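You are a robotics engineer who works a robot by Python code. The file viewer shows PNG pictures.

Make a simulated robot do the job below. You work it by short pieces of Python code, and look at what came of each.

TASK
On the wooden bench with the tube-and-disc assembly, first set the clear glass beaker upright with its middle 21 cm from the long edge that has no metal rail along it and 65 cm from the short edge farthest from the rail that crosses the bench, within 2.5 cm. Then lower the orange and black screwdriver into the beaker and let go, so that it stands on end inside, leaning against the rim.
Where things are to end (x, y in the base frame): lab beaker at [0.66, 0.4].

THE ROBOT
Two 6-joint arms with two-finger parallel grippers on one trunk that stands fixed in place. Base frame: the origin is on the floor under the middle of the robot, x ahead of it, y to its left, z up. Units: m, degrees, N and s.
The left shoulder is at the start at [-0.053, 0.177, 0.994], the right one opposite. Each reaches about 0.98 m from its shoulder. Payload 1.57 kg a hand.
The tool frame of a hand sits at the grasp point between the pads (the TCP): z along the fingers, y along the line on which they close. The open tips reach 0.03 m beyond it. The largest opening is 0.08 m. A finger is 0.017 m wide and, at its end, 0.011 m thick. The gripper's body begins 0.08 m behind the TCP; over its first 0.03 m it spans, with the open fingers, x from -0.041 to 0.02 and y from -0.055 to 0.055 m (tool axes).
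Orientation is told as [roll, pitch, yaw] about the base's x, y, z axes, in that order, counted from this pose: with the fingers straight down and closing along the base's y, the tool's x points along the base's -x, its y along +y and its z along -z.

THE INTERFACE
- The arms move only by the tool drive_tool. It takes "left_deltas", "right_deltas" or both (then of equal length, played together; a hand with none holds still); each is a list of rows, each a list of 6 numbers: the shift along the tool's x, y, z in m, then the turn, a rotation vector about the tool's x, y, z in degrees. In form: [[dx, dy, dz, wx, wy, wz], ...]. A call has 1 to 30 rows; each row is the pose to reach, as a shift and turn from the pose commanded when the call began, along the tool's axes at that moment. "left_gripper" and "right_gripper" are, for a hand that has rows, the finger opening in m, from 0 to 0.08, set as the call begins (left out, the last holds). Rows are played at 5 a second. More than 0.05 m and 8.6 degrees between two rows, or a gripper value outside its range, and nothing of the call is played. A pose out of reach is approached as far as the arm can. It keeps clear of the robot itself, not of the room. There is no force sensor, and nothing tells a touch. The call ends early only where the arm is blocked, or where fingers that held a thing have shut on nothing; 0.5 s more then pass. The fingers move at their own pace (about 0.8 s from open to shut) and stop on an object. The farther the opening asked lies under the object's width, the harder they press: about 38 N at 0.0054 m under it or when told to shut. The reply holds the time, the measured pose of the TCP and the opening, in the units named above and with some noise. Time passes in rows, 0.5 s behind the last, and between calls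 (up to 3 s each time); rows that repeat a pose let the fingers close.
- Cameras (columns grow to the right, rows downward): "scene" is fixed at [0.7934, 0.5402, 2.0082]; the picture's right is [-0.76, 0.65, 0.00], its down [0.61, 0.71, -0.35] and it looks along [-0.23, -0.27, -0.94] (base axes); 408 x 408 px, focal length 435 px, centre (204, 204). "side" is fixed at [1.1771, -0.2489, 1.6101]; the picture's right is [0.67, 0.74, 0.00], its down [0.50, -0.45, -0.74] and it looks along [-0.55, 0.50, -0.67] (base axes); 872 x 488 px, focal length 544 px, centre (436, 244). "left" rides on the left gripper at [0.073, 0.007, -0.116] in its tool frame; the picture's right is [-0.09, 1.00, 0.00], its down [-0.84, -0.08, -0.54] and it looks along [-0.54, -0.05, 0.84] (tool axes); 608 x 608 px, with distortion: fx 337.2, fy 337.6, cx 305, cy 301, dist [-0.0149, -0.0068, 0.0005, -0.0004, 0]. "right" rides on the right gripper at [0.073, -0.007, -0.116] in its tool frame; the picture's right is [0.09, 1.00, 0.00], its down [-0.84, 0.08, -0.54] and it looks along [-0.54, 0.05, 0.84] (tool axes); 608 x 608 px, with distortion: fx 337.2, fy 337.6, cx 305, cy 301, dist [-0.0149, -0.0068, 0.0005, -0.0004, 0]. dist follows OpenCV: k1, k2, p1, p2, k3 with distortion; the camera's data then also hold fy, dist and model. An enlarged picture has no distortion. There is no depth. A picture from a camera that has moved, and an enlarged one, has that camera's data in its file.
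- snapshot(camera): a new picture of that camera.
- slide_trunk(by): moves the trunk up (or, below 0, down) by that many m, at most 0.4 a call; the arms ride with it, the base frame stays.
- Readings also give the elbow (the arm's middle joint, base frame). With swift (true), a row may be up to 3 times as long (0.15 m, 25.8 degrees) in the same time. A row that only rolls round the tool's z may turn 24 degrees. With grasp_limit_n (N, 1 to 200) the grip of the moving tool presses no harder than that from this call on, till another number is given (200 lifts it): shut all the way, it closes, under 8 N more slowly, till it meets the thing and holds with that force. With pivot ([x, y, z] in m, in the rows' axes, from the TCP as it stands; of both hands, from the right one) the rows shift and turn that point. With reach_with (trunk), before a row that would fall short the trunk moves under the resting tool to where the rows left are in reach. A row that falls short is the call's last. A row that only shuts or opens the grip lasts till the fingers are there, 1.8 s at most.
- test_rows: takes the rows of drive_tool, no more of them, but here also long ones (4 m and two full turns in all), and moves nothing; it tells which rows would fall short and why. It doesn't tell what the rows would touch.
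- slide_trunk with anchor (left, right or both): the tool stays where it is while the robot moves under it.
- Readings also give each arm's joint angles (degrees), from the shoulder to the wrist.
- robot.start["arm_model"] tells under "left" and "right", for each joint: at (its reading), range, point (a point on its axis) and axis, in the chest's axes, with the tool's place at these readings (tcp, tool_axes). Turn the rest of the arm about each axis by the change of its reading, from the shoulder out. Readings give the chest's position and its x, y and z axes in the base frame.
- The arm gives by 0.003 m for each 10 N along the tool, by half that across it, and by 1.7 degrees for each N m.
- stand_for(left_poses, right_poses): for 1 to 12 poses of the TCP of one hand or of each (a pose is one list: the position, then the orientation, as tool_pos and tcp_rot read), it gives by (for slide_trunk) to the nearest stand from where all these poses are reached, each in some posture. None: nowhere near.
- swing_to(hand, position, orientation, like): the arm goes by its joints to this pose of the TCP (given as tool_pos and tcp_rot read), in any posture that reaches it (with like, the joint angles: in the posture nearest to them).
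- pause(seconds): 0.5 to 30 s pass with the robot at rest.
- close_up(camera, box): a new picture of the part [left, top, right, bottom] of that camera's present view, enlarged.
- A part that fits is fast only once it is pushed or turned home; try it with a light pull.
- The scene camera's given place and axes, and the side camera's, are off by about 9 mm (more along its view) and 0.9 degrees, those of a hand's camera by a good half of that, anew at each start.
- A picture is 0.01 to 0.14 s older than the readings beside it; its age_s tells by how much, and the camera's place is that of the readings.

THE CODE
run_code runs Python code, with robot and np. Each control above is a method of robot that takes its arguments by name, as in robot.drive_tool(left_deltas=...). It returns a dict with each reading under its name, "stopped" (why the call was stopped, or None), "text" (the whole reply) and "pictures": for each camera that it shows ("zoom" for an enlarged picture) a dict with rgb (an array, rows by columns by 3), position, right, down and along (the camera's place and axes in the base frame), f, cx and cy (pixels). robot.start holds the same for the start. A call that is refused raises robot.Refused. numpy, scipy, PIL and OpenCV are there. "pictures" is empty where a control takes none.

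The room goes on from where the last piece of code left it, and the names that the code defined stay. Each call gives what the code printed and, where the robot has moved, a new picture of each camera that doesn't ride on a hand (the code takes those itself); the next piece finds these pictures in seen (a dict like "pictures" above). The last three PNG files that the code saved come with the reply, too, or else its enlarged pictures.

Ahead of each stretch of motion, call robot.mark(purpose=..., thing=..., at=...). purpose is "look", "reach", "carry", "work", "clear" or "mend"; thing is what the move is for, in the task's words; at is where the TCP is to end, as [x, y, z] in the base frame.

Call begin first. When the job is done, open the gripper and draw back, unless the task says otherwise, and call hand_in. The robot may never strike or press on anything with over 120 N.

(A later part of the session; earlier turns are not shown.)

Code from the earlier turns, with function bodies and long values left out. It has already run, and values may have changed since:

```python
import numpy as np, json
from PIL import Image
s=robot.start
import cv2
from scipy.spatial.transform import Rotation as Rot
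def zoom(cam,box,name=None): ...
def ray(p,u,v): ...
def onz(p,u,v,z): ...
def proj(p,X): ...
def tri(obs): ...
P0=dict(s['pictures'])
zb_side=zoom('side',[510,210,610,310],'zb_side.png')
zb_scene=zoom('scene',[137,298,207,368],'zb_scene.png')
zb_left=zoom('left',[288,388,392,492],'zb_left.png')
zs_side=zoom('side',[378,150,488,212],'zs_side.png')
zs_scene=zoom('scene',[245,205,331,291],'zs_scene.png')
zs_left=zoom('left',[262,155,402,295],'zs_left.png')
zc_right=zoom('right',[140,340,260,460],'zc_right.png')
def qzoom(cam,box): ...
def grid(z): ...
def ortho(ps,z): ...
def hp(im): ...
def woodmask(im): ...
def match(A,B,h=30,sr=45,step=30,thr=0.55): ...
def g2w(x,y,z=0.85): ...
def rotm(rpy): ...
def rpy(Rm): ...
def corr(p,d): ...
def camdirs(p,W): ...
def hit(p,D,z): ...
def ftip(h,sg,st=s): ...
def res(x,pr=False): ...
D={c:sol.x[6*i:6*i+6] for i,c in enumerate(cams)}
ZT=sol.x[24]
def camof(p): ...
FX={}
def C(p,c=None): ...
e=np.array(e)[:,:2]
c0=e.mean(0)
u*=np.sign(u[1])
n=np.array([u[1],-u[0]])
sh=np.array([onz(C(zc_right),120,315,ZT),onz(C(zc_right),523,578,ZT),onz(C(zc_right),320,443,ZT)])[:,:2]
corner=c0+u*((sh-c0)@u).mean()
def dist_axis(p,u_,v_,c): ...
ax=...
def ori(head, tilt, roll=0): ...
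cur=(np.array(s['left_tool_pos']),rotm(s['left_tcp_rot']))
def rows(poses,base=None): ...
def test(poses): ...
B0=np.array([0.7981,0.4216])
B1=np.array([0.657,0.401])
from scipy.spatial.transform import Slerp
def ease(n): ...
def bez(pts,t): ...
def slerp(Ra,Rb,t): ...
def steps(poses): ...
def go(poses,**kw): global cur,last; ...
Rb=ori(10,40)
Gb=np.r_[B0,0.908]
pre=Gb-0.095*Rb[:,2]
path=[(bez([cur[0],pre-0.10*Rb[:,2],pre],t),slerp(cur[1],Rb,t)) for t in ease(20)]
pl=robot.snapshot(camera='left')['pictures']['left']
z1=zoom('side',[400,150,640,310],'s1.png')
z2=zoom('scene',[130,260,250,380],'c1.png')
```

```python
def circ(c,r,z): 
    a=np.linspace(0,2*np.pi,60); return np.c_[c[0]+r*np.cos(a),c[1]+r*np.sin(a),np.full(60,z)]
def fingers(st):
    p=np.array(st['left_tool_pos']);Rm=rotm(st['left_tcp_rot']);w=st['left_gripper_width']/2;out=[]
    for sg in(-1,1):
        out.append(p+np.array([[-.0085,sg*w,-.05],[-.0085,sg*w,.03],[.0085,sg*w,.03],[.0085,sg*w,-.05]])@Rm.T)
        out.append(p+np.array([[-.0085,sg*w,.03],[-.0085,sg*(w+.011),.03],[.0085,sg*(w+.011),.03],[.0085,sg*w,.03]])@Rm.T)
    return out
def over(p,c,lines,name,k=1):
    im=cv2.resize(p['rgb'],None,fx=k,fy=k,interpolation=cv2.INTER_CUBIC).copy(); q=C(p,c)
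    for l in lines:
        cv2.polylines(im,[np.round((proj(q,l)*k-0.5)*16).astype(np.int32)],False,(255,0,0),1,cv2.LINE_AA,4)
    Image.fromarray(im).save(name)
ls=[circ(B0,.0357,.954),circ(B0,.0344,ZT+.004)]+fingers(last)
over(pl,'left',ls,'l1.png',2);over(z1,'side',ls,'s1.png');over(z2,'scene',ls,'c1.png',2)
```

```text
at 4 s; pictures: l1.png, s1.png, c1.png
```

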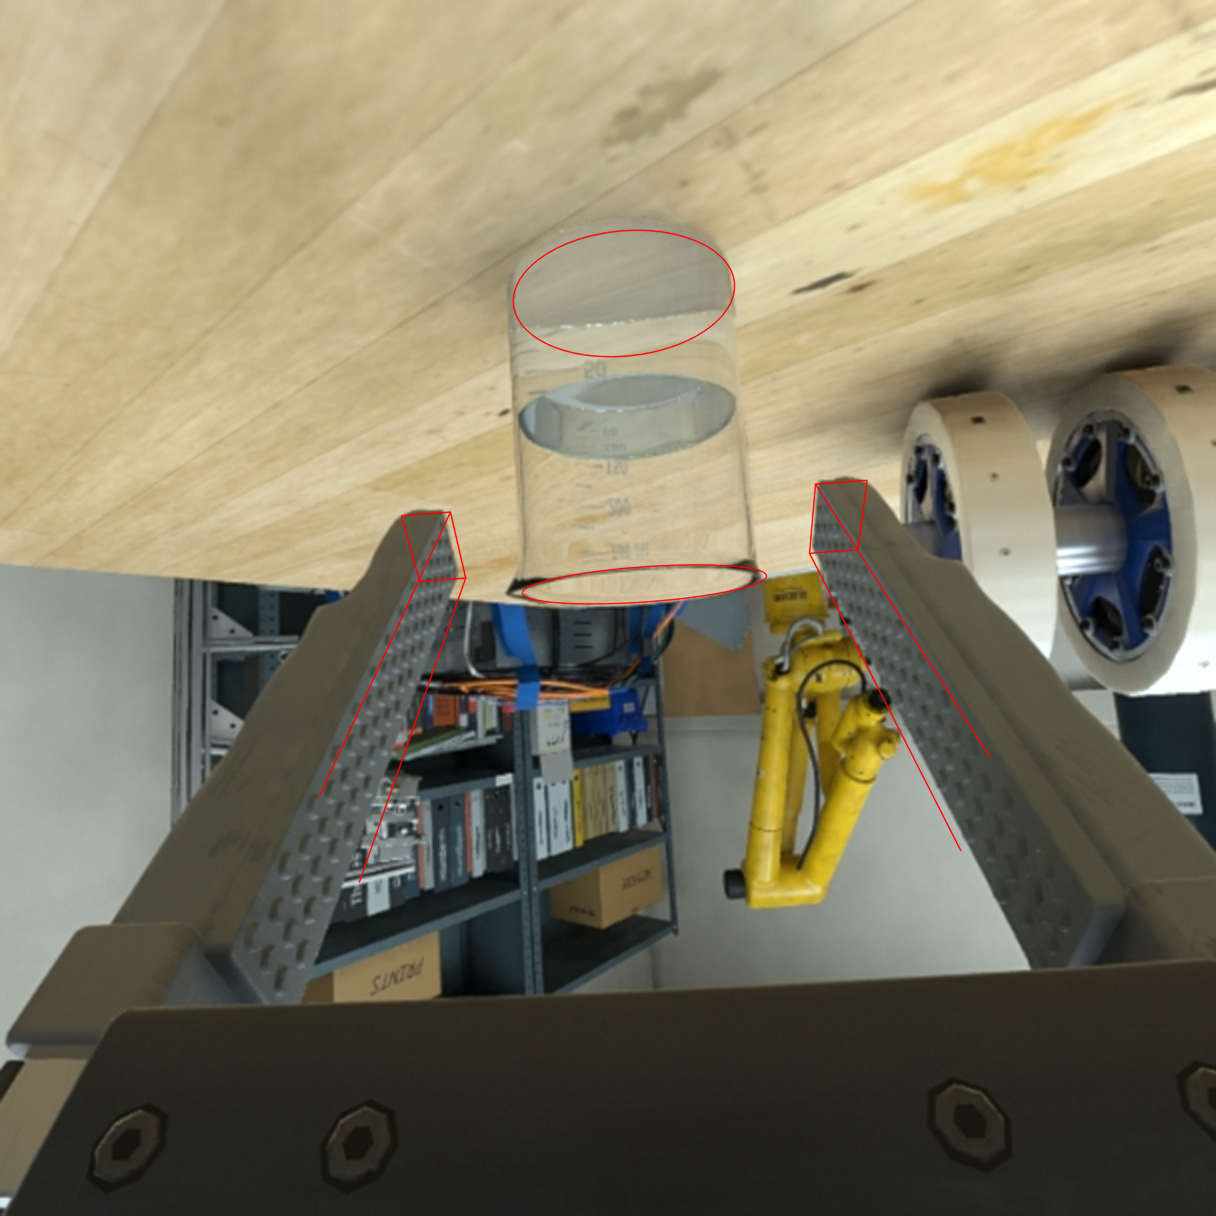

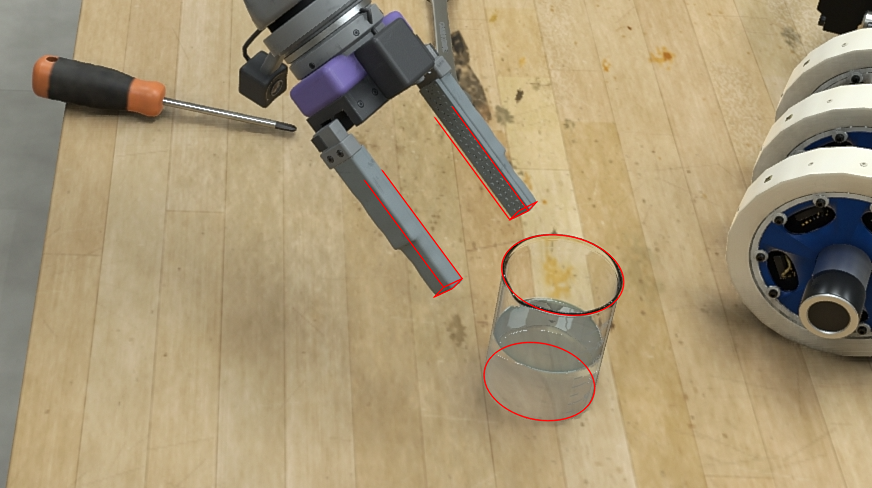

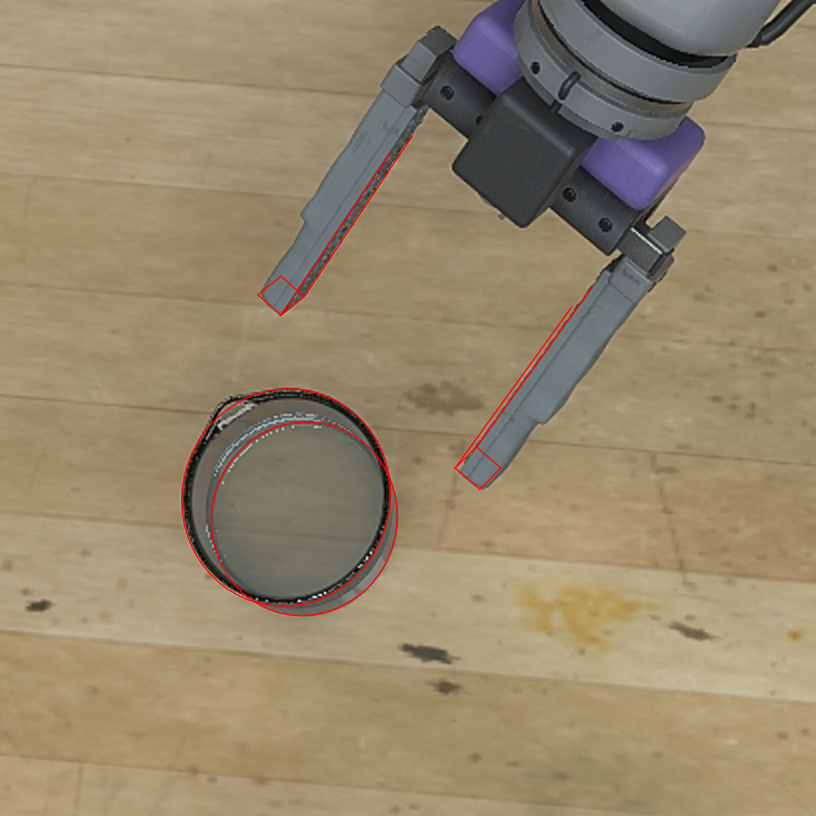

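```python
robot.mark(purpose='reach',thing='clear glass beaker',at=[float(v) for v in Gb])
go([(bez([cur[0],Gb],t),Rb) for t in ease(8)])
go([cur],left_gripper=0.0,grasp_limit_n=15)
pl=robot.snapshot(camera='left')['pictures']['left']
z1=zoom('side',[460,190,640,310]); z2=zoom('scene',[130,280,230,380])
ls=[circ(B0,.0357,.954)]
over(pl,'left',ls,'l1.png');over(z1,'side',ls,'s1.png');over(z2,'scene',ls,'c1.png')
```

```text
{'stopped': None, 'time': 6.4, 'left_tool_pos': [0.7996, 0.421, 0.9074], 'left_tcp_rot': [0.0, -50.1, 9.7], 'left_gripper_width': 0.0798, 'left_joint angles': [17.8, 57.9, 0.0, 96.0, 14.2, 33.1, -15.2], 'chest position': [-0.0831, -0.0011, 1.0]}
aim [0.7981 0.4216 0.908 ] [  0. -50.  10.]
{'stopped': None, 'time': 7.4, 'left_tool_pos': [0.7996, 0.4208, 0.9074], 'left_tcp_rot': [0.3, -50.1, 9.6], 'left_gripper_width': 0.0701, 'left_joint angles': [17.8, 57.8, 0.0, 96.0, 14.0, 33.0, -15.0], 'chest position': [-0.0831, -0.0011, 1.0]}
aim [0.7981 0.4216 0.908 ] [  0. -50.  10.]
None (488, 872, 3) {'f': 2213.3, 'cx': -27.6, 'cy': 219.6}
None (408, 408, 3) {'f': 1775.3, 'cx': 301.9, 'cy': -310.1}
at 7 s; pictures: scene, side, l1.png, s1.png, c1.png
```

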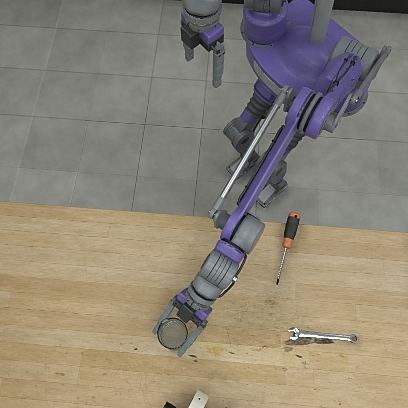

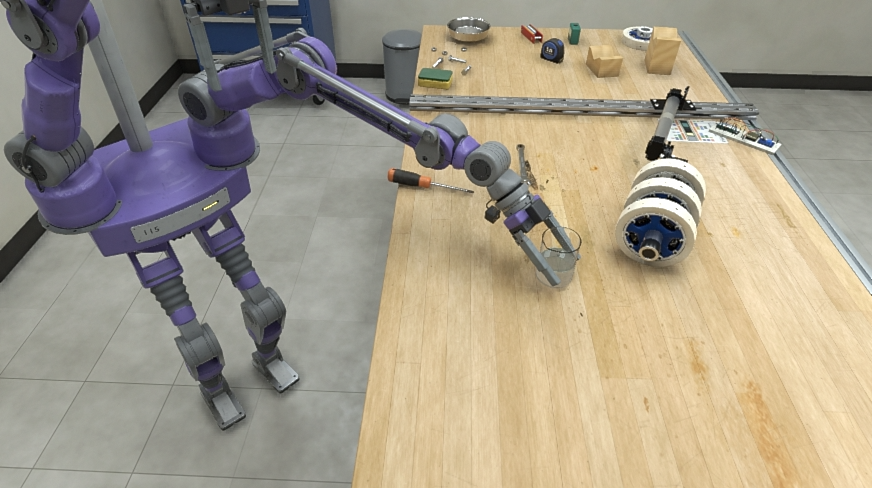

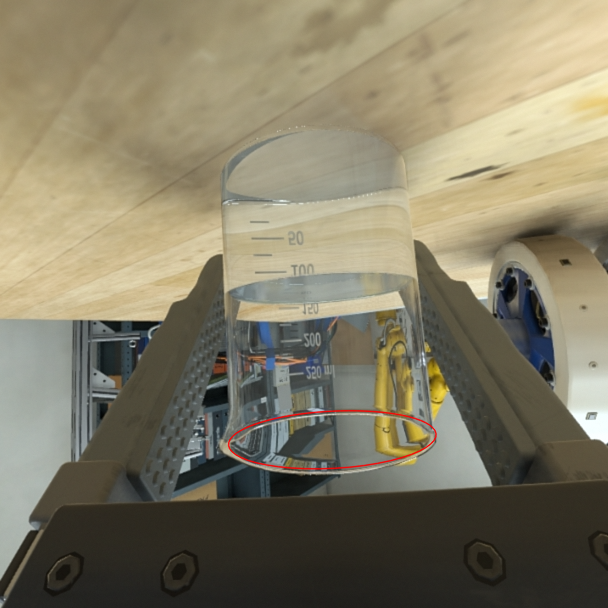

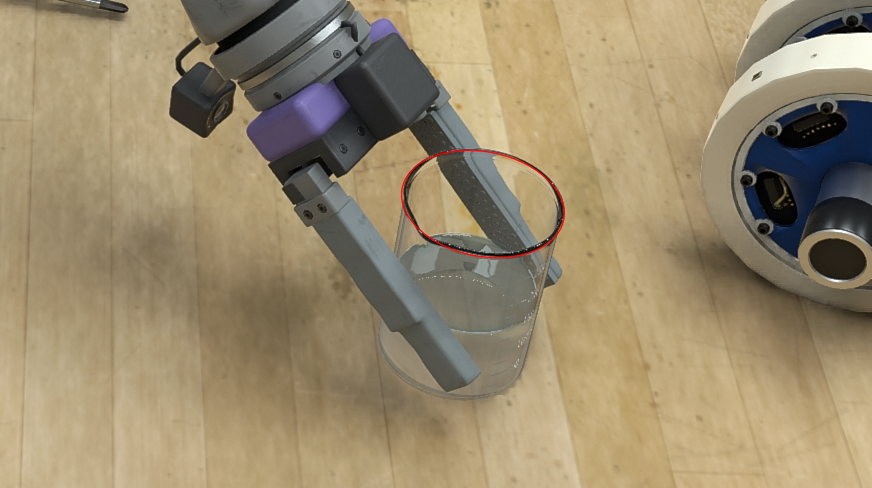

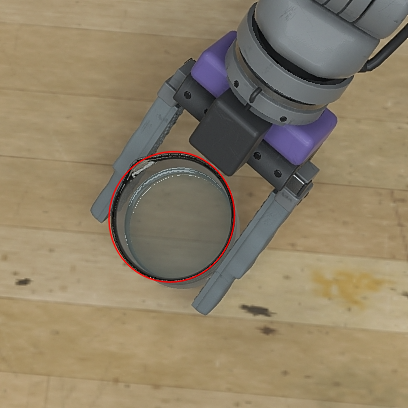

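```python
Gt=np.r_[B1,0.9075]
robot.mark(purpose='carry',thing='clear glass beaker',at=[float(v) for v in Gt])
up=np.array([0,0,0.04])
path=[(bez([Gb,Gb+up*0.7,Gb+up,Gt+up,Gt+up*0.5,Gt],t),Rb) for t in ease(18)]
print(steps(path))
go(path)
pl=robot.snapshot(camera='left')['pictures']['left']
z1=zoom('side',[400,160,580,280]); z2=zoom('scene',[160,240,260,340])
ls=[circ(B1,.0357,.954),circ(B1,.0344,ZT+.003)]
over(pl,'left',ls,'l1.png');over(z1,'side',ls,'s1.png');over(z2,'scene',ls,'c1.png')
```

```text
(np.float64(0.021847109934704956), np.float64(0.0))
{'stopped': None, 'time': 11.3, 'left_tool_pos': [0.6568, 0.3994, 0.9072], 'left_tcp_rot': [0.3, -50.1, 9.5], 'left_gripper_width': 0.0701, 'left_joint angles': [20.1, 33.7, 0.0, 119.5, 17.4, 33.7, -19.2], 'chest position': [-0.0831, -0.0011, 1.0]}
aim [0.657  0.401  0.9075] [  0. -50.  10.]
None (488, 872, 3) {'f': 2213.3, 'cx': 216.4, 'cy': 341.6}
None (408, 408, 3) {'f': 1775.3, 'cx': 179.5, 'cy': -146.9}
at 11 s; pictures: scene, side, l1.png, s1.png, c1.png
```

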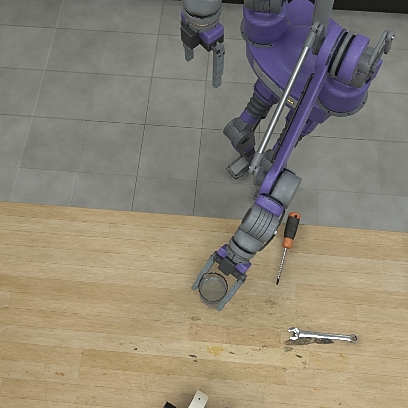

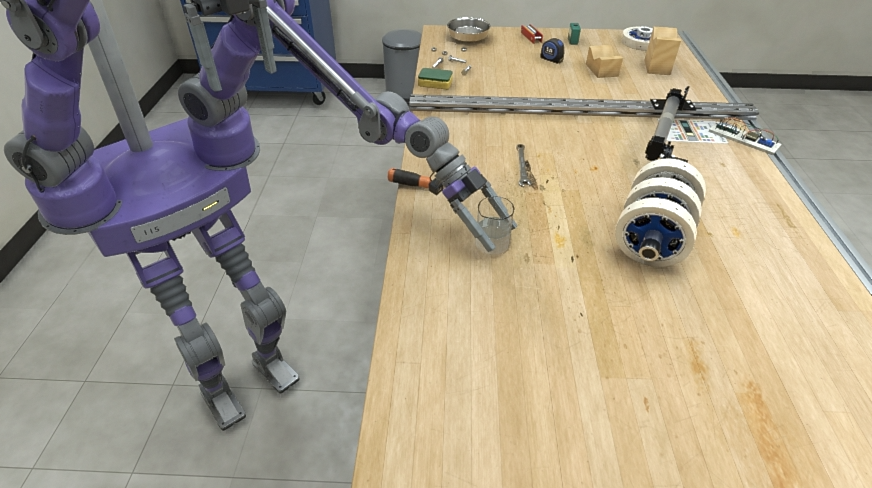

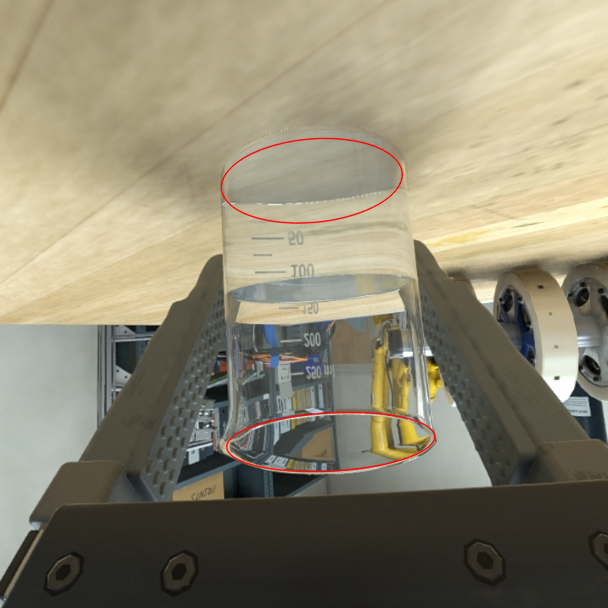

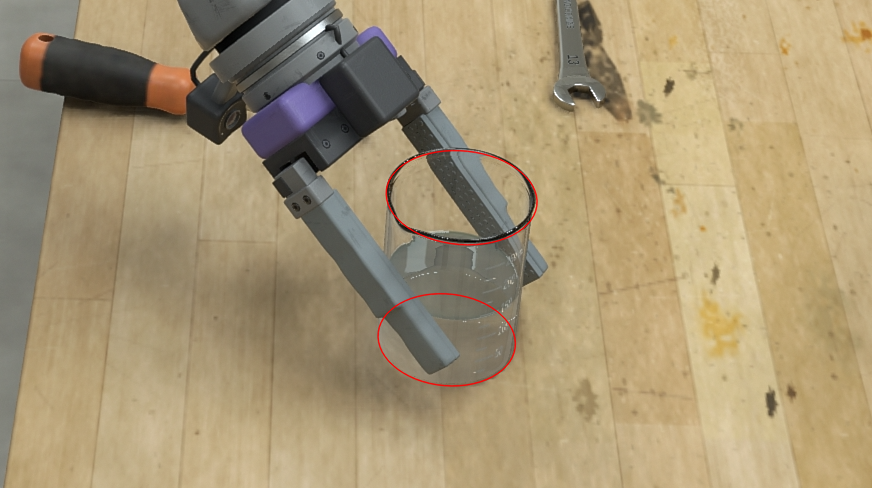

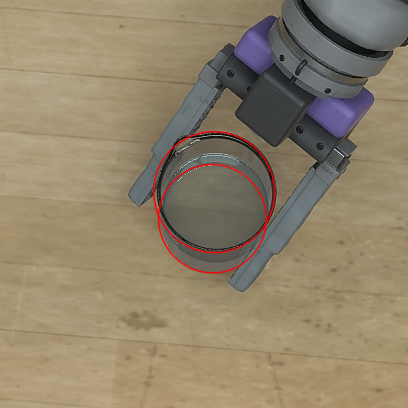

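```python
tipW=FX['tip'].copy()
hd=32.7; sl=np.radians(3.7)
aW=np.array([np.cos(np.radians(hd))*np.cos(sl),np.sin(np.radians(hd))*np.cos(sl),-np.sin(sl)])  # butt -> tip
cross=tipW-0.161*aW; print(cross)
back=Gt-0.085*Rb[:,2]
B1m=np.array([0.656,0.400])
def sd_pose(tip,head,lean,tipT,alpha):
    Rm=ori(head,90-lean+alpha); return (tip-Rm@tipT,Rm)
for tl in (24,26,28,30):
    Rs=ori(hd,tl); Gs=cross-0.017*Rs[:,2]
    low=(Gs+Rs@np.array([.0085,0,.03]))[2]-ZT
    print(tl,Gs,low,test([(back,Rb),(Gs+[0,0,.06],Rs),(Gs,Rs)]))
    tipT=Rs.T@(tipW-Gs); al=tl-3.7
    h=np.array([np.cos(np.radians(20)),np.sin(np.radians(20))])
    ps=[sd_pose(np.r_[B1m-0.008*h,0.975],20,27,tipT,al),sd_pose(np.r_[B1m+0.018*h,0.885],20,22,tipT,al),sd_pose(np.r_[B1m+0.026*h,0.865],20,24,tipT,al)]
    print('   ',[p[0] for p in ps],test(ps))
```

```text
[0.3783 0.4073 0.8762]
24 [0.3653 0.3989 0.8831] 0.0034118581729606356 left hand would fall short: row 3 (row 3: joint 3 at its end (1 is at the shoulder); short by 0.007 m and 0.0 degrees; the last pose is in reach with the trunk moved by -0.05 m; with reach_with the robot looks for a place from which the rows are in reach)
    [array([0.5779, 0.3716, 1.1353]), array([0.6158, 0.3854, 1.0513]), array([0.6179, 0.3861, 1.029 ])] every row is in reach
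26 [0.3655 0.399  0.8837] 0.003125996621107241 every row is in reach
    [array([0.5785, 0.3718, 1.1354]), array([0.6163, 0.3856, 1.0513]), array([0.6184, 0.3863, 1.0291])] left hand would fall short: row 2 (row 2: the arm is stretched; short by 0.055 m and 4.0 degrees; another posture of the arm reaches the last pose; with reach_with the robot looks for a place from which the rows are in reach)
28 [0.3657 0.3992 0.8842] 0.0028563860673908037 every row is in reach
    [array([0.579 , 0.372 , 1.1354]), array([0.6169, 0.3858, 1.0513]), array([0.619 , 0.3865, 1.0291])] left hand would fall short: row 1, 2, 3 (row 1: the arm is stretched; short by 0.006 m and 1.0 degrees; the last pose is in reach with the trunk moved by 0.05 m; with reach_with the robot looks for a place from which the rows are in reach)
30 [0.3659 0.3993 0.8847] 0.002603354990740381 every row is in reach
    [array([0.5796, 0.3722, 1.1355]), array([0.6174, 0.386 , 1.0512]), array([0.6195, 0.3867, 1.0291])] left hand would fall short: row 1, 2, 3 (row 1: the arm is stretched; short by 0.013 m and 3.0 degrees; the last pose is in reach with the trunk moved by 0.05 m; with reach_with the robot looks for a place from which the rows are in reach)
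at 11 s; pictures: scene, side
```

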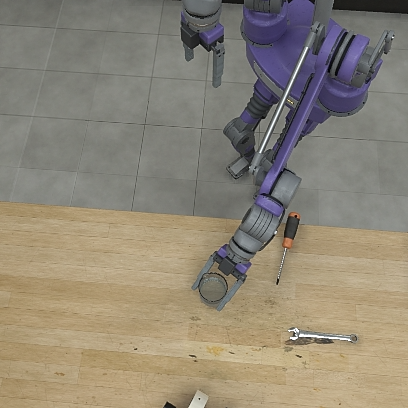

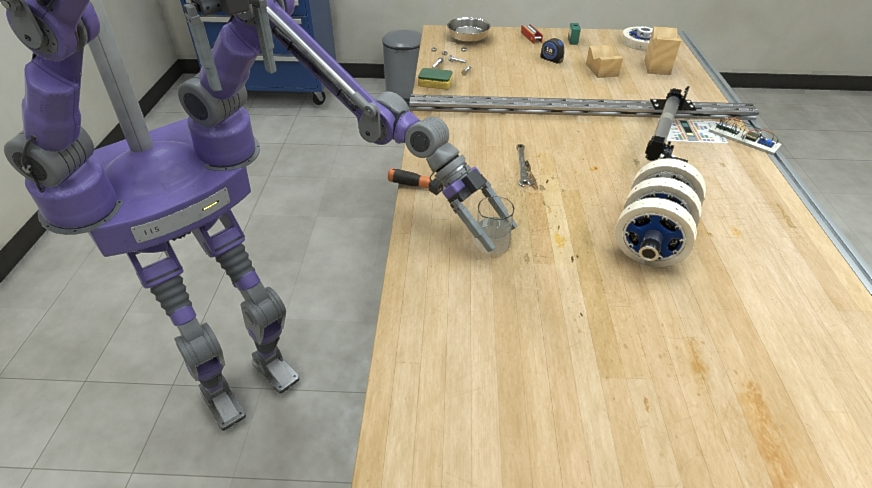

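```python
prof=np.array([[0,0.001],[0.005,0.003],[0.1005,0.003],[0.101,0.009],[0.103,0.012],[0.107,0.0136],[0.112,0.0135],[0.12,0.012],[0.128,0.013],[0.145,0.016],[0.158,0.0168],[0.195,0.0168],[0.207,0.01]])
ss=np.linspace(0,0.207,415); rr=np.interp(ss,prof[:,0],prof[:,1])
def clear(tip,a,c,ri=0.0322,top=0.9555):
    e1=np.cross(a,[0,0,1]);e1/=np.linalg.norm(e1);e2=np.cross(a,e1);an=np.linspace(0,2*np.pi,24,endpoint=False)
    Pn=(tip-ss[:,None]*a)[:,None]+rr[:,None,None]*(np.cos(an)[:,None]*e1+np.sin(an)[:,None]*e2)
    r=np.linalg.norm(Pn[...,:2]-c,axis=-1); dr=np.maximum(np.maximum(ri-r,r-0.036),0); dz=np.maximum(Pn[...,2]-top,0)
    d=np.hypot(dr,dz); return d[ss<0.05].min().round(4),d[ss>=0.05].min().round(4)
for tl in (25.5,26,27):
    Rs=ori(hd,tl); Gs=cross-0.017*Rs[:,2]; tipT=Rs.T@(tipW-Gs); aT=Rs.T@aW; al=tl-3.7
    print(tl,test([(back,Rb),(Gs+[0,0,.06],Rs),(Gs,Rs)]))
    for lf in (22,23,24,25):
        ps=[sd_pose(np.r_[B1m+(-0.003+0.028*t)*h,0.975-0.11*t],20,33+(lf-33)*t,tipT,al) for t in np.linspace(0,1,8)]
        print('   ',lf,test(ps)[:100],np.min([clear(p+Rm@tipT,Rm@aT,B1m) for p,Rm in ps],0))
```

```text
25.5 every row is in reach
    22 left hand would fall short: row 8 (row 8: the arm is stretched; short by 0.009 m and 1.0 degrees; th [0.0063 0.0058]
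    23 every row is in reach [0.0063 0.0039]
    24 every row is in reach [0.0063 0.0021]
    25 every row is in reach [0.0063 0.0004]
26 every row is in reach
    22 left hand would fall short: row 8 (row 8: the arm is stretched; short by 0.014 m and 1.0 degrees; th [0.0063 0.0058]
    23 every row is in reach [0.0063 0.0039]
    24 every row is in reach [0.0063 0.0021]
    25 every row is in reach [0.0063 0.0004]
27 every row is in reach
    22 left hand would fall short: row 7, 8 (row 7: the arm is stretched; short by 0.006 m and 1.0 degrees; [0.0063 0.0058]
    23 left hand would fall short: row 8 (row 8: the arm is stretched; short by 0.009 m and 1.0 degrees; th [0.0063 0.0039]
    24 every row is in reach [0.0063 0.0021]
    25 every row is in reach [0.0063 0.0004]
at 11 s; pictures: scene, side
```

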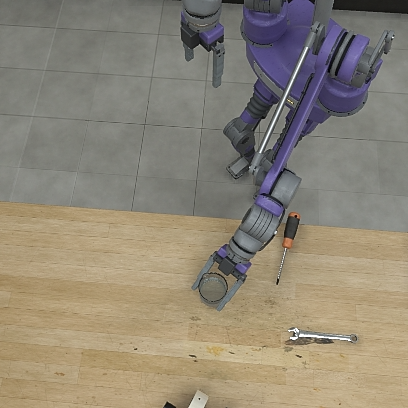

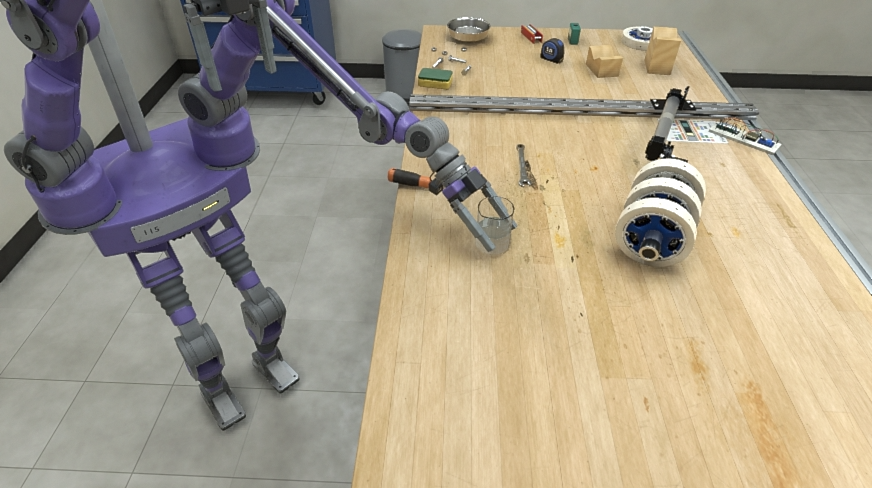

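```python
tl=26; Rs=ori(hd,tl); Gs=cross-0.017*Rs[:,2]+[0,0,0.001]
path2=[(bez([back,back+[-0.08,0,0.01],Gs+[0.0,0,0.085],Gs+[-0.005,-0.003,0.04],Gs],t),slerp(Rb,Rs,t/0.8)) for t in ease(16)]
# camera housing clearance over the bench on the way
for p,Rm in path2:
    c=p+Rm@np.array([0.078,0.007,-0.125]); print(p,'cam above bench',round(c[2]-ZT,3),'inside edge',round((c[:2]-c0)@n,3))
msg=test([(back,Rb)]+path2); print(msg)
assert msg=='every row is in reach'
robot.mark(purpose='clear',thing='clear glass beaker',at=[float(v) for v in back])
go([cur]+[(bez([Gt,back],t),Rb) for t in ease(6)],left_gripper=0.08) if False else None
go([cur],left_gripper=0.08)
assert last['left_gripper_width']>0.078
go([(bez([Gt,back],t),Rb) for t in ease(6)])
print(steps(path2))
z1=zoom('side',[440,180,560,270]); z2=zoom('scene',[178,253,248,323])
ls=[circ(B1m,.0357,.954)]
over(z1,'side',ls,'s1.png');over(z2,'scene',ls,'c1.png')
```

```text
[0.5892 0.3897 0.9626] cam above bench 0.123 inside edge 0.039
[0.5784 0.3898 0.9637] cam above bench 0.123 inside edge 0.03
[0.5605 0.3901 0.9651] cam above bench 0.122 inside edge 0.015
[0.536  0.3908 0.9661] cam above bench 0.12 inside edge -0.005
[0.5064 0.3917 0.9661] cam above bench 0.117 inside edge -0.028
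[0.4743 0.393  0.9643] cam above bench 0.111 inside edge -0.053
[0.4429 0.3942 0.9601] cam above bench 0.103 inside edge -0.078
[0.4153 0.3954 0.9532] cam above bench 0.092 inside edge -0.099
[0.3935 0.3963 0.944 ] cam above bench 0.078 inside edge -0.116
[0.3785 0.3969 0.933 ] cam above bench 0.063 inside edge -0.129
[0.3697 0.3974 0.9212] cam above bench 0.048 inside edge -0.136
[0.3656 0.3978 0.9097] cam above bench 0.035 inside edge -0.139
[0.3645 0.3982 0.8995] cam above bench 0.024 inside edge -0.14
[0.3648 0.3986 0.8916] cam above bench 0.017 inside edge -0.139
[0.3652 0.3989 0.8865] cam above bench 0.011 inside edge -0.139
[0.3655 0.399  0.8847] cam above bench 0.01 inside edge -0.138
every row is in reach
{'stopped': None, 'time': 12.1, 'left_tool_pos': [0.6573, 0.3976, 0.9069], 'left_tcp_rot': [0.2, -50.2, 9.9], 'left_gripper_width': 0.0798, 'left_joint angles': [19.8, 33.6, 0.0, 119.6, 16.4, 33.5, -17.9], 'chest position': [-0.0833, -0.0011, 0.9999]}
aim [0.657  0.401  0.9075] [  0. -50.  10.]
{'stopped': None, 'time': 13.7, 'left_tool_pos': [0.5944, 0.389, 0.9626], 'left_tcp_rot': [0.2, -50.2, 10.0], 'left_gripper_width': 0.0798, 'left_joint angles': [21.5, 19.6, 0.0, 117.9, 18.8, 34.0, -20.8], 'chest position': [-0.0831, -0.0011, 1.0]}
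aim [0.5929 0.3897 0.9621] [  0. -50.  10.]
(np.float64(0.032167459108067065), np.float64(3.103486335412896))
None (488, 872, 3) {'f': 2951.0, 'cx': 89.0, 'cy': 347.0}
None (408, 408, 3) {'f': 2536.1, 'cx': 151.5, 'cy': -285.6}
at 14 s; pictures: scene, side, s1.png, c1.png
```

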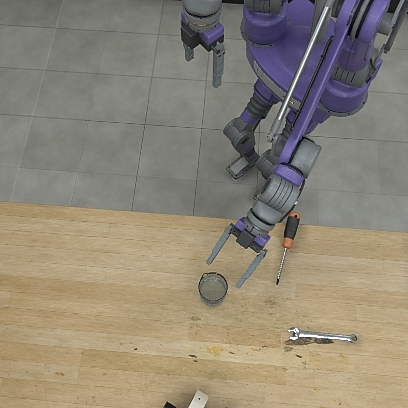

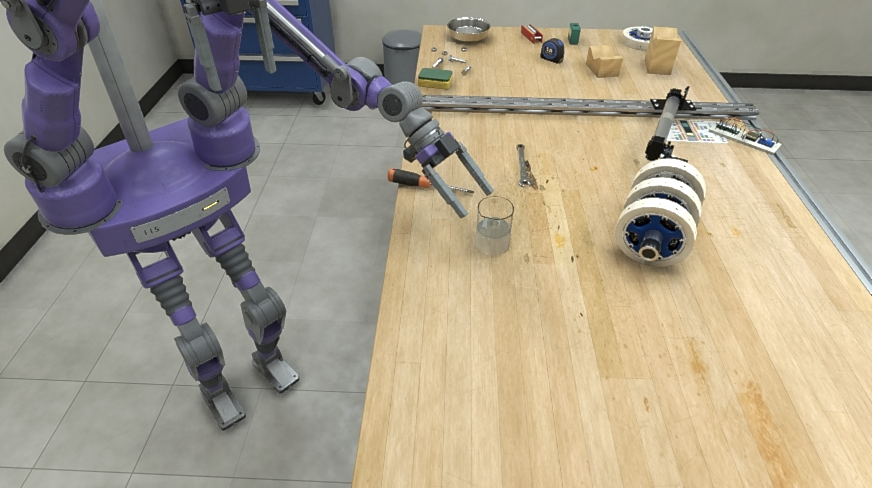

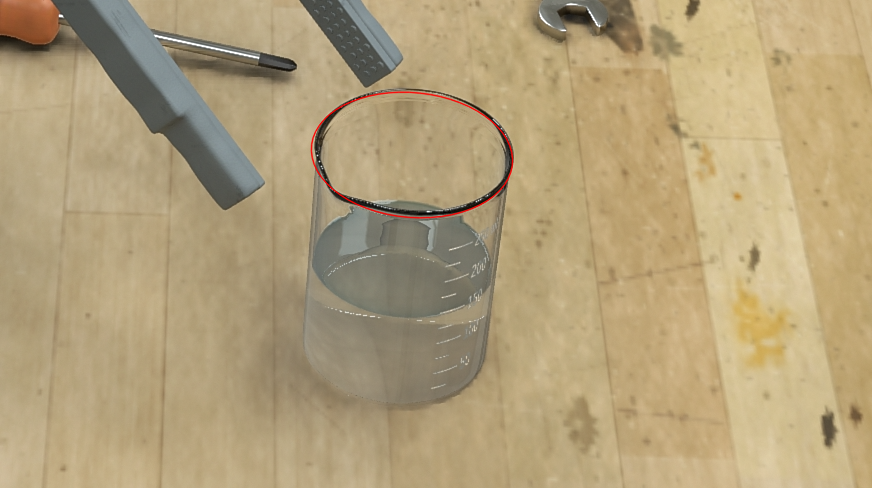

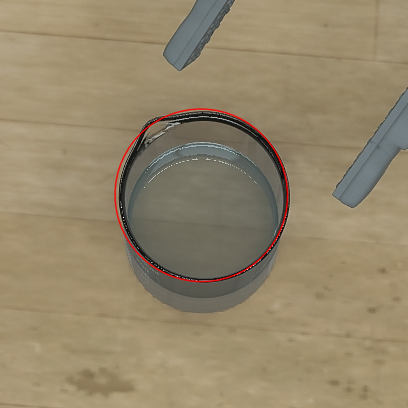

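```python
B1m=np.array([0.6557,0.401])
robot.mark(purpose='reach',thing='orange and black screwdriver',at=[float(v) for v in Gs])
go(path2,left_gripper=0.065)
pl=robot.snapshot(camera='left')['pictures']['left']
z1=zoom('side',[330,125,490,215]); z2=zoom('scene',[235,180,345,290])
ls=[np.array([tipW,tipW-0.207*aW])]+fingers(last)
over(pl,'left',ls,'l1.png');over(z1,'side',ls,'s1.png');over(z2,'scene',ls,'c1.png',2)
```

```text
{'stopped': None, 'time': 17.2, 'left_tool_pos': [0.3664, 0.3984, 0.8824], 'left_tcp_rot': [-0.2, -64.1, 32.9], 'left_gripper_width': 0.0652, 'left_joint angles': [24.3, 17.1, 0.0, 166.1, -18.6, 20.1, 24.3], 'chest position': [-0.0832, -0.0011, 1.0]}
aim [0.3655 0.399  0.8847] [  0.  -64.   32.7]
None (488, 872, 3) {'f': 2951.0, 'cx': 577.0, 'cy': 645.2}
None (408, 408, 3) {'f': 1613.9, 'cx': -115.0, 'cy': 89.0}
at 17 s; pictures: scene, side, l1.png, s1.png, c1.png
```

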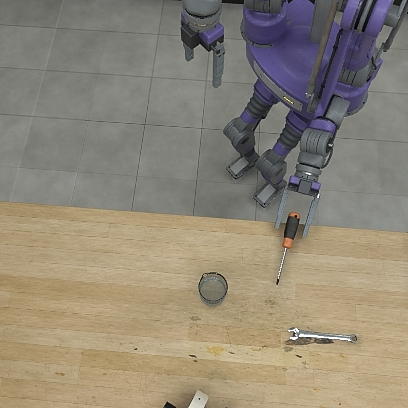

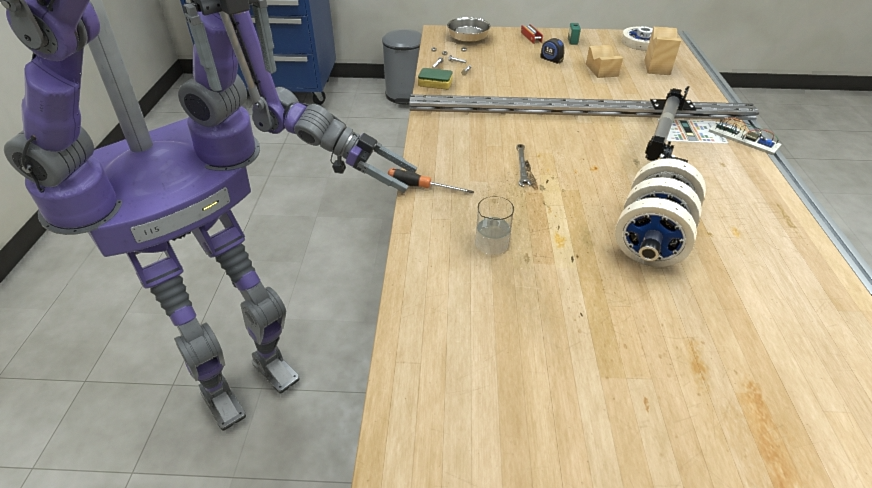

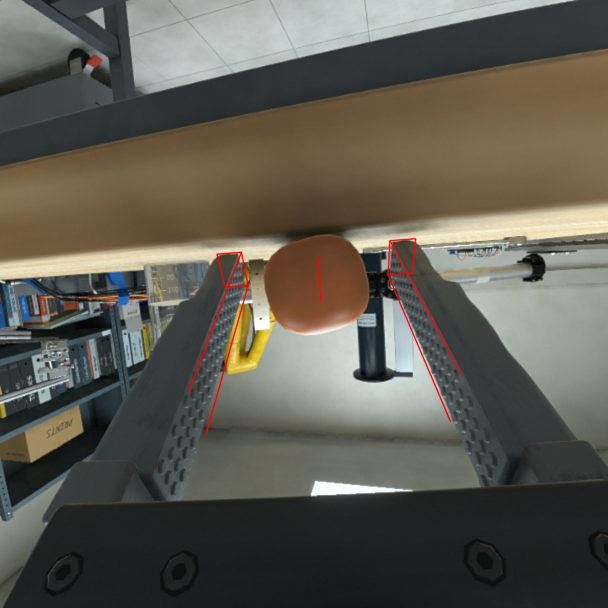

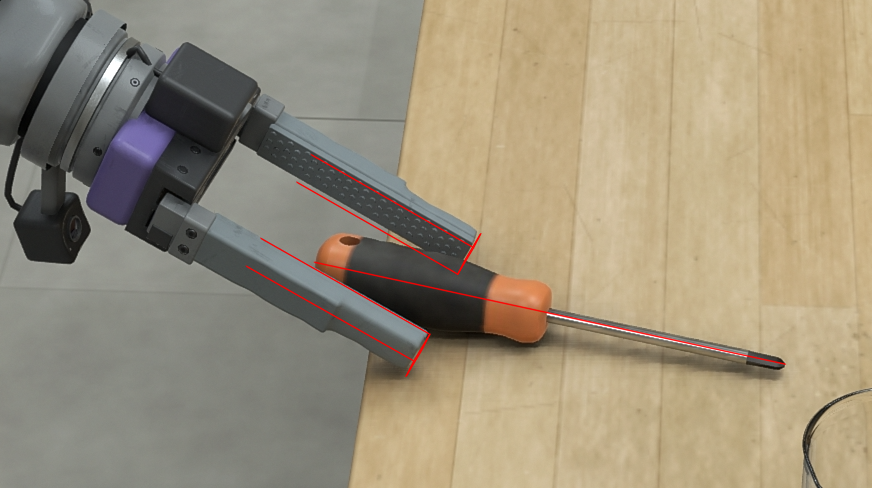

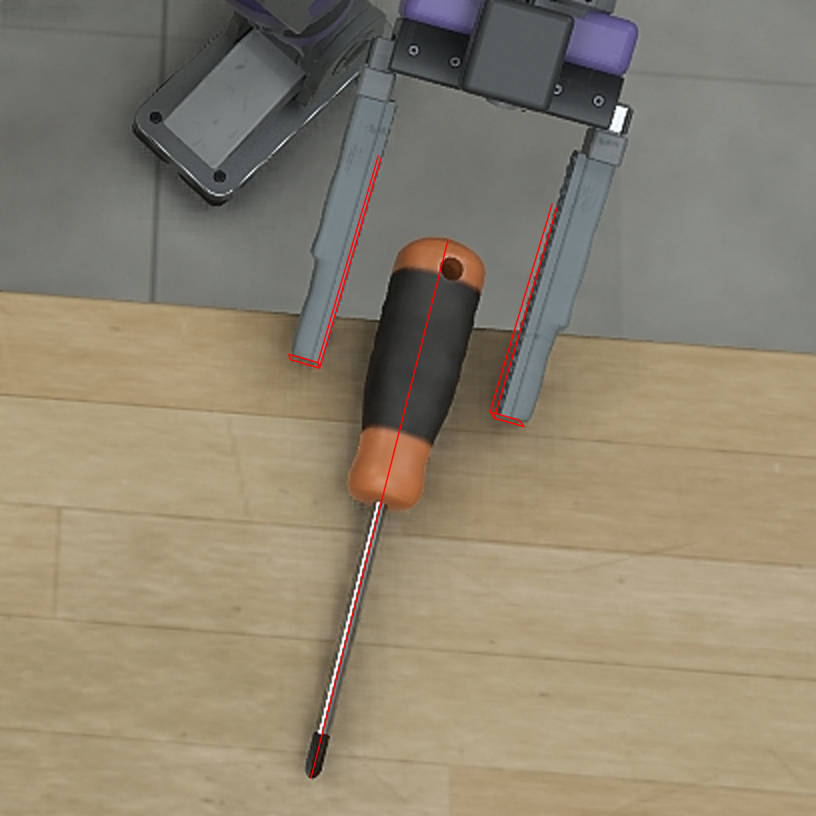

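```python
go([cur],left_gripper=0.0,grasp_limit_n=30)
pl=robot.snapshot(camera='left')['pictures']['left']; pl_grasp=pl
z1=zoom('side',[330,125,490,215]); z2=zoom('scene',[235,180,345,290])
ls=[np.array([tipW,tipW-0.207*aW])]
over(pl,'left',ls,'l1.png');over(z1,'side',ls,'s1.png');over(z2,'scene',ls,'c1.png',2)
```

```text
{'stopped': None, 'time': 18.6, 'left_tool_pos': [0.3664, 0.3984, 0.8824], 'left_tcp_rot': [-0.2, -64.2, 32.9], 'left_gripper_width': 0.0327, 'left_joint angles': [24.3, 17.1, 0.0, 166.0, -18.6, 20.1, 24.3], 'chest position': [-0.0831, -0.0011, 1.0]}
aim [0.3655 0.399  0.8847] [  0.  -64.   32.7]
None (488, 872, 3) {'f': 2951.0, 'cx': 577.0, 'cy': 645.2}
None (408, 408, 3) {'f': 1613.9, 'cx': -115.0, 'cy': 89.0}
at 19 s; pictures: scene, side, l1.png, s1.png, c1.png
```

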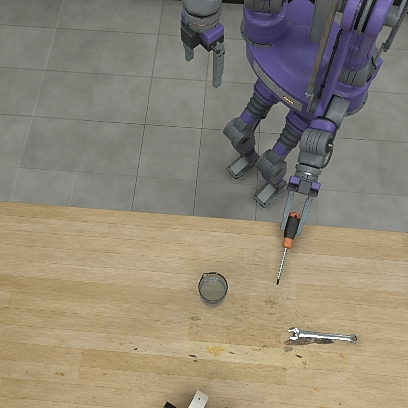

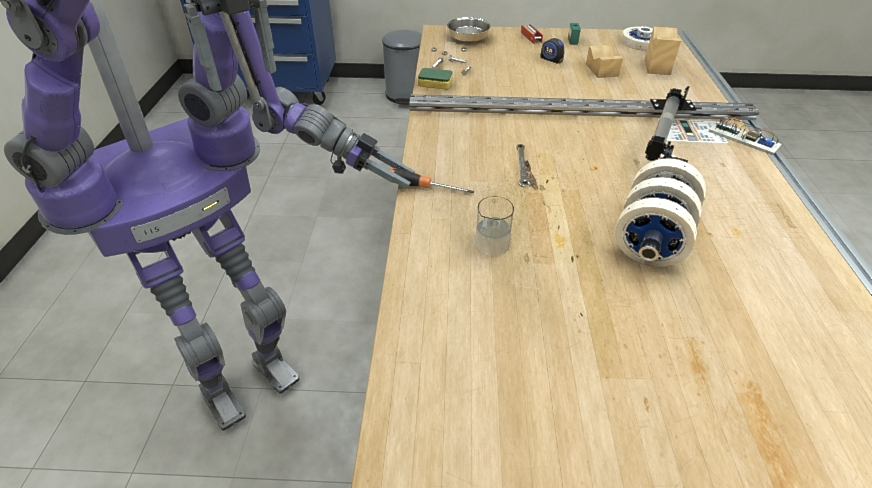

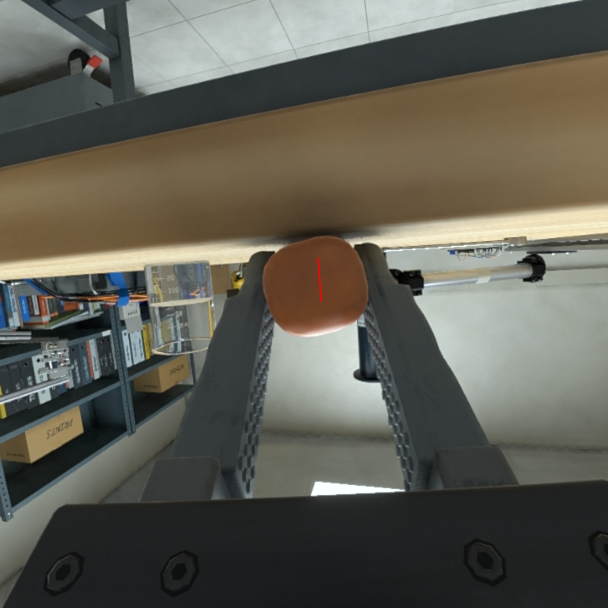

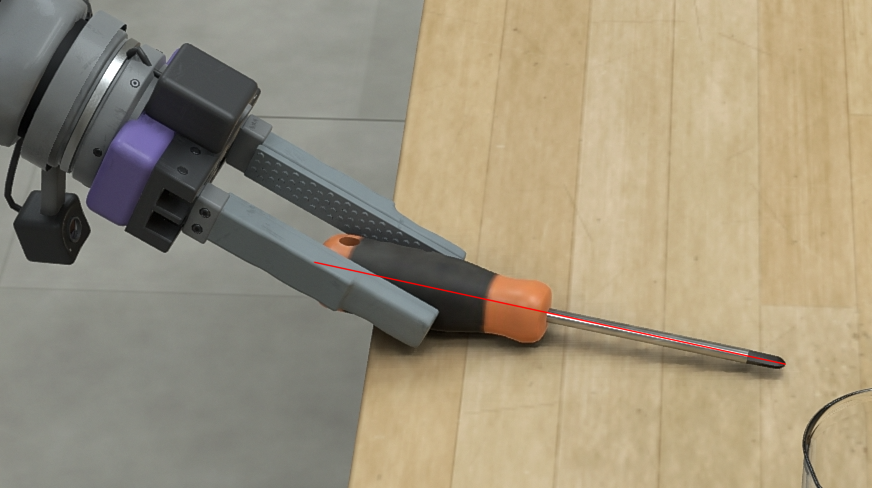

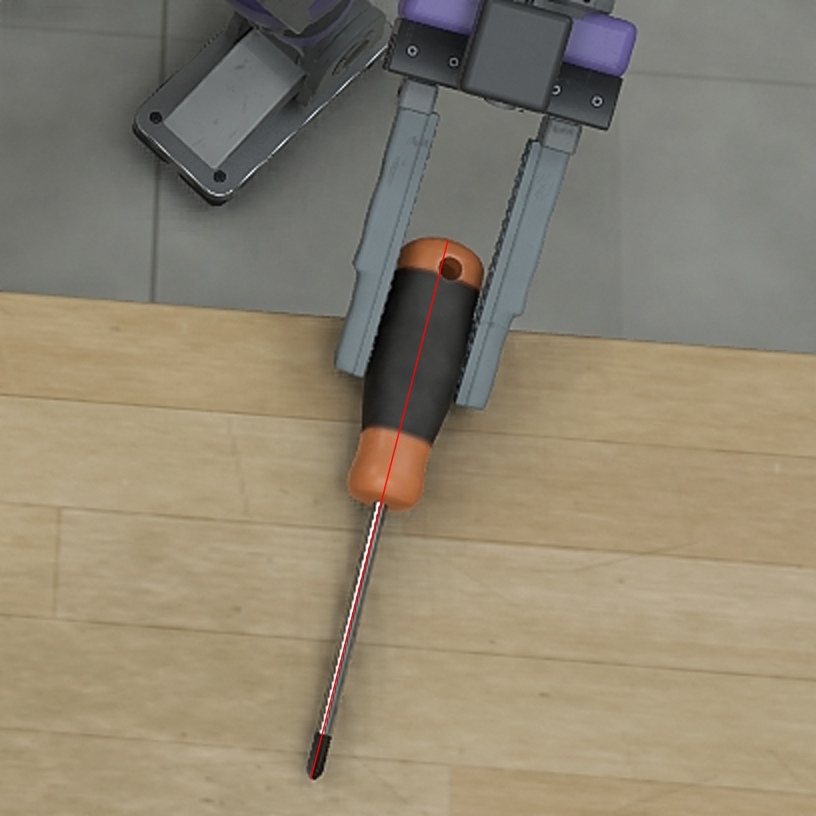

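```python
pm=np.array(last['left_tool_pos']);Rm=rotm(last['left_tcp_rot'])
tipT=Rm.T@(tipW+[-0.0004,0.0007,0]-pm); aT=Rm.T@aW; al=np.degrees(np.arctan2(-aT[0],aT[2])); print(tipT,aT,al)
tipE=np.r_[B1m-0.003*h,0.975]
pe,Re=sd_pose(tipE,20,32,tipT,al)
t0=cur[0]+cur[1]@tipT
path3=[]
for t in ease(20):
    tp=bez([t0,t0+[0,0,0.10],tipE+[-0.05,0.01,0.05],tipE],t); Rr=slerp(Rs,Re,t**1.3)
    path3.append((tp-Rr@tipT,Rr))
    c=path3[-1][0]+Rr@np.array([0.078,0.007,-0.125])
    print(path3[-1][0],tp,clear(tp,Rr@aT,B1m),round(c[2]-ZT,3),round((c[:2]-c0)@n,3))
msg=test(path3); print(steps(path3),msg)
assert msg=='every row is in reach' and steps(path3)[1]<8.5
pf,Rf=sd_pose(np.r_[B1m+0.026*h,0.865],20,24.5,tipT,al)
robot.mark(purpose='carry',thing='orange and black screwdriver',at=[float(v) for v in pf])
go(path3)
def sdline(st):
    pm=np.array(st['left_tool_pos']);Rm=rotm(st['left_tcp_rot']); return np.array([pm+Rm@tipT,pm+Rm@(tipT-0.207*aT)])
pl=robot.snapshot(camera='left')['pictures']['left']
z1=zoom('side',[370,110,630,260]); z2=zoom('scene',[165,225,265,325])
ls=[sdline(last),circ(B1m,.0357,.9545)]; print(ls[0])
over(pl,'left',ls,'l1.png');over(z1,'side',ls,'s1.png');over(z2,'scene',ls,'c1.png',2)
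```

```text
[-0.0615  0.0018  0.1652] [-0.3762 -0.0002  0.9265] 22.099837092819122
[0.3655 0.3991 0.8871] [0.5122 0.4953 0.8696] (np.float64(0.1348), np.float64(0.159)) 0.012 -0.138
[0.3656 0.3992 0.8945] [0.5124 0.4951 0.8758] (np.float64(0.1346), np.float64(0.1588)) 0.021 -0.138
[0.3664 0.3991 0.9067] [0.5131 0.4944 0.8852] (np.float64(0.1335), np.float64(0.1579)) 0.035 -0.138
[0.3682 0.3985 0.9231] [0.515  0.4927 0.8972] (np.float64(0.1311), np.float64(0.1558)) 0.055 -0.137
[0.3717 0.397  0.9429] [0.5183 0.4897 0.911 ] (np.float64(0.1266), np.float64(0.1518)) 0.08 -0.135
[0.3775 0.3944 0.9652] [0.5235 0.485  0.9257] (np.float64(0.1197), np.float64(0.1454)) 0.109 -0.133
[0.3859 0.3907 0.989 ] [0.5308 0.4786 0.9404] (np.float64(0.1101), np.float64(0.1365)) 0.141 -0.128
[0.397  0.3861 1.0132] [0.5401 0.4706 0.9544] (np.float64(0.098), np.float64(0.1261)) 0.174 -0.122
[0.4108 0.3809 1.0369] [0.5513 0.4614 0.967 ] (np.float64(0.0846), np.float64(0.1158)) 0.207 -0.114
[0.427  0.3756 1.059 ] [0.5638 0.4514 0.9775] (np.float64(0.0715), np.float64(0.1062)) 0.24 -0.103
[0.4451 0.3706 1.0786] [0.5771 0.4413 0.9855] (np.float64(0.0595), np.float64(0.0978)) 0.27 -0.09
[0.4644 0.3665 1.0952] [0.5907 0.4315 0.9907] (np.float64(0.0496), np.float64(0.0907)) 0.297 -0.074
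[0.4842 0.3635 1.1082] [0.6039 0.4228 0.9931] (np.float64(0.0421), np.float64(0.0847)) 0.321 -0.056
[0.5035 0.3619 1.1177] [0.6161 0.4154 0.993 ] (np.float64(0.0374), np.float64(0.0795)) 0.339 -0.038
[0.5216 0.3617 1.1238] [0.627  0.4096 0.9908] (np.float64(0.0347), np.float64(0.0747)) 0.354 -0.019
[0.5376 0.3626 1.1271] [0.6361 0.4054 0.9872] (np.float64(0.0331), np.float64(0.0703)) 0.364 -0.001
[0.5511 0.3642 1.1282] [0.6433 0.4026 0.9829] (np.float64(0.0329), np.float64(0.0664)) 0.371 0.016
[0.5612 0.3659 1.128 ] [0.6486 0.401  0.9789] (np.float64(0.0327), np.float64(0.0633)) 0.375 0.028
[0.5677 0.3673 1.1275] [0.6518 0.4002 0.9761] (np.float64(0.0327), np.float64(0.0611)) 0.377 0.037
[0.5699 0.3679 1.1272] [0.6529 0.4    0.975 ] (np.float64(0.0327), np.float64(0.0603)) 0.377 0.04
(np.float64(0.0279083480903989), np.float64(4.555912214369692)) every row is in reach
{'stopped': None, 'time': 23.0, 'left_tool_pos': [0.5716, 0.3666, 1.1261], 'left_tcp_rot': [0.0, -10.2, 19.8], 'left_gripper_width': 0.0327, 'left_joint angles': [18.3, 30.3, 0.0, 65.7, 2.3, 72.2, 1.4], 'chest position': [-0.0831, -0.0011, 1.0]}
aim [0.5699 0.3679 1.1272] [ 0.     -9.9002 20.    ]
None (488, 872, 3) {'f': 1770.6, 'cx': 227.8, 'cy': 435.9}
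None (408, 408, 3) {'f': 1775.3, 'cx': 159.1, 'cy': -85.7}
[[0.6554 0.3987 0.9743]
 [0.5514 0.3613 1.1493]]
at 23 s; pictures: scene, side, l1.png, s1.png, c1.png
```

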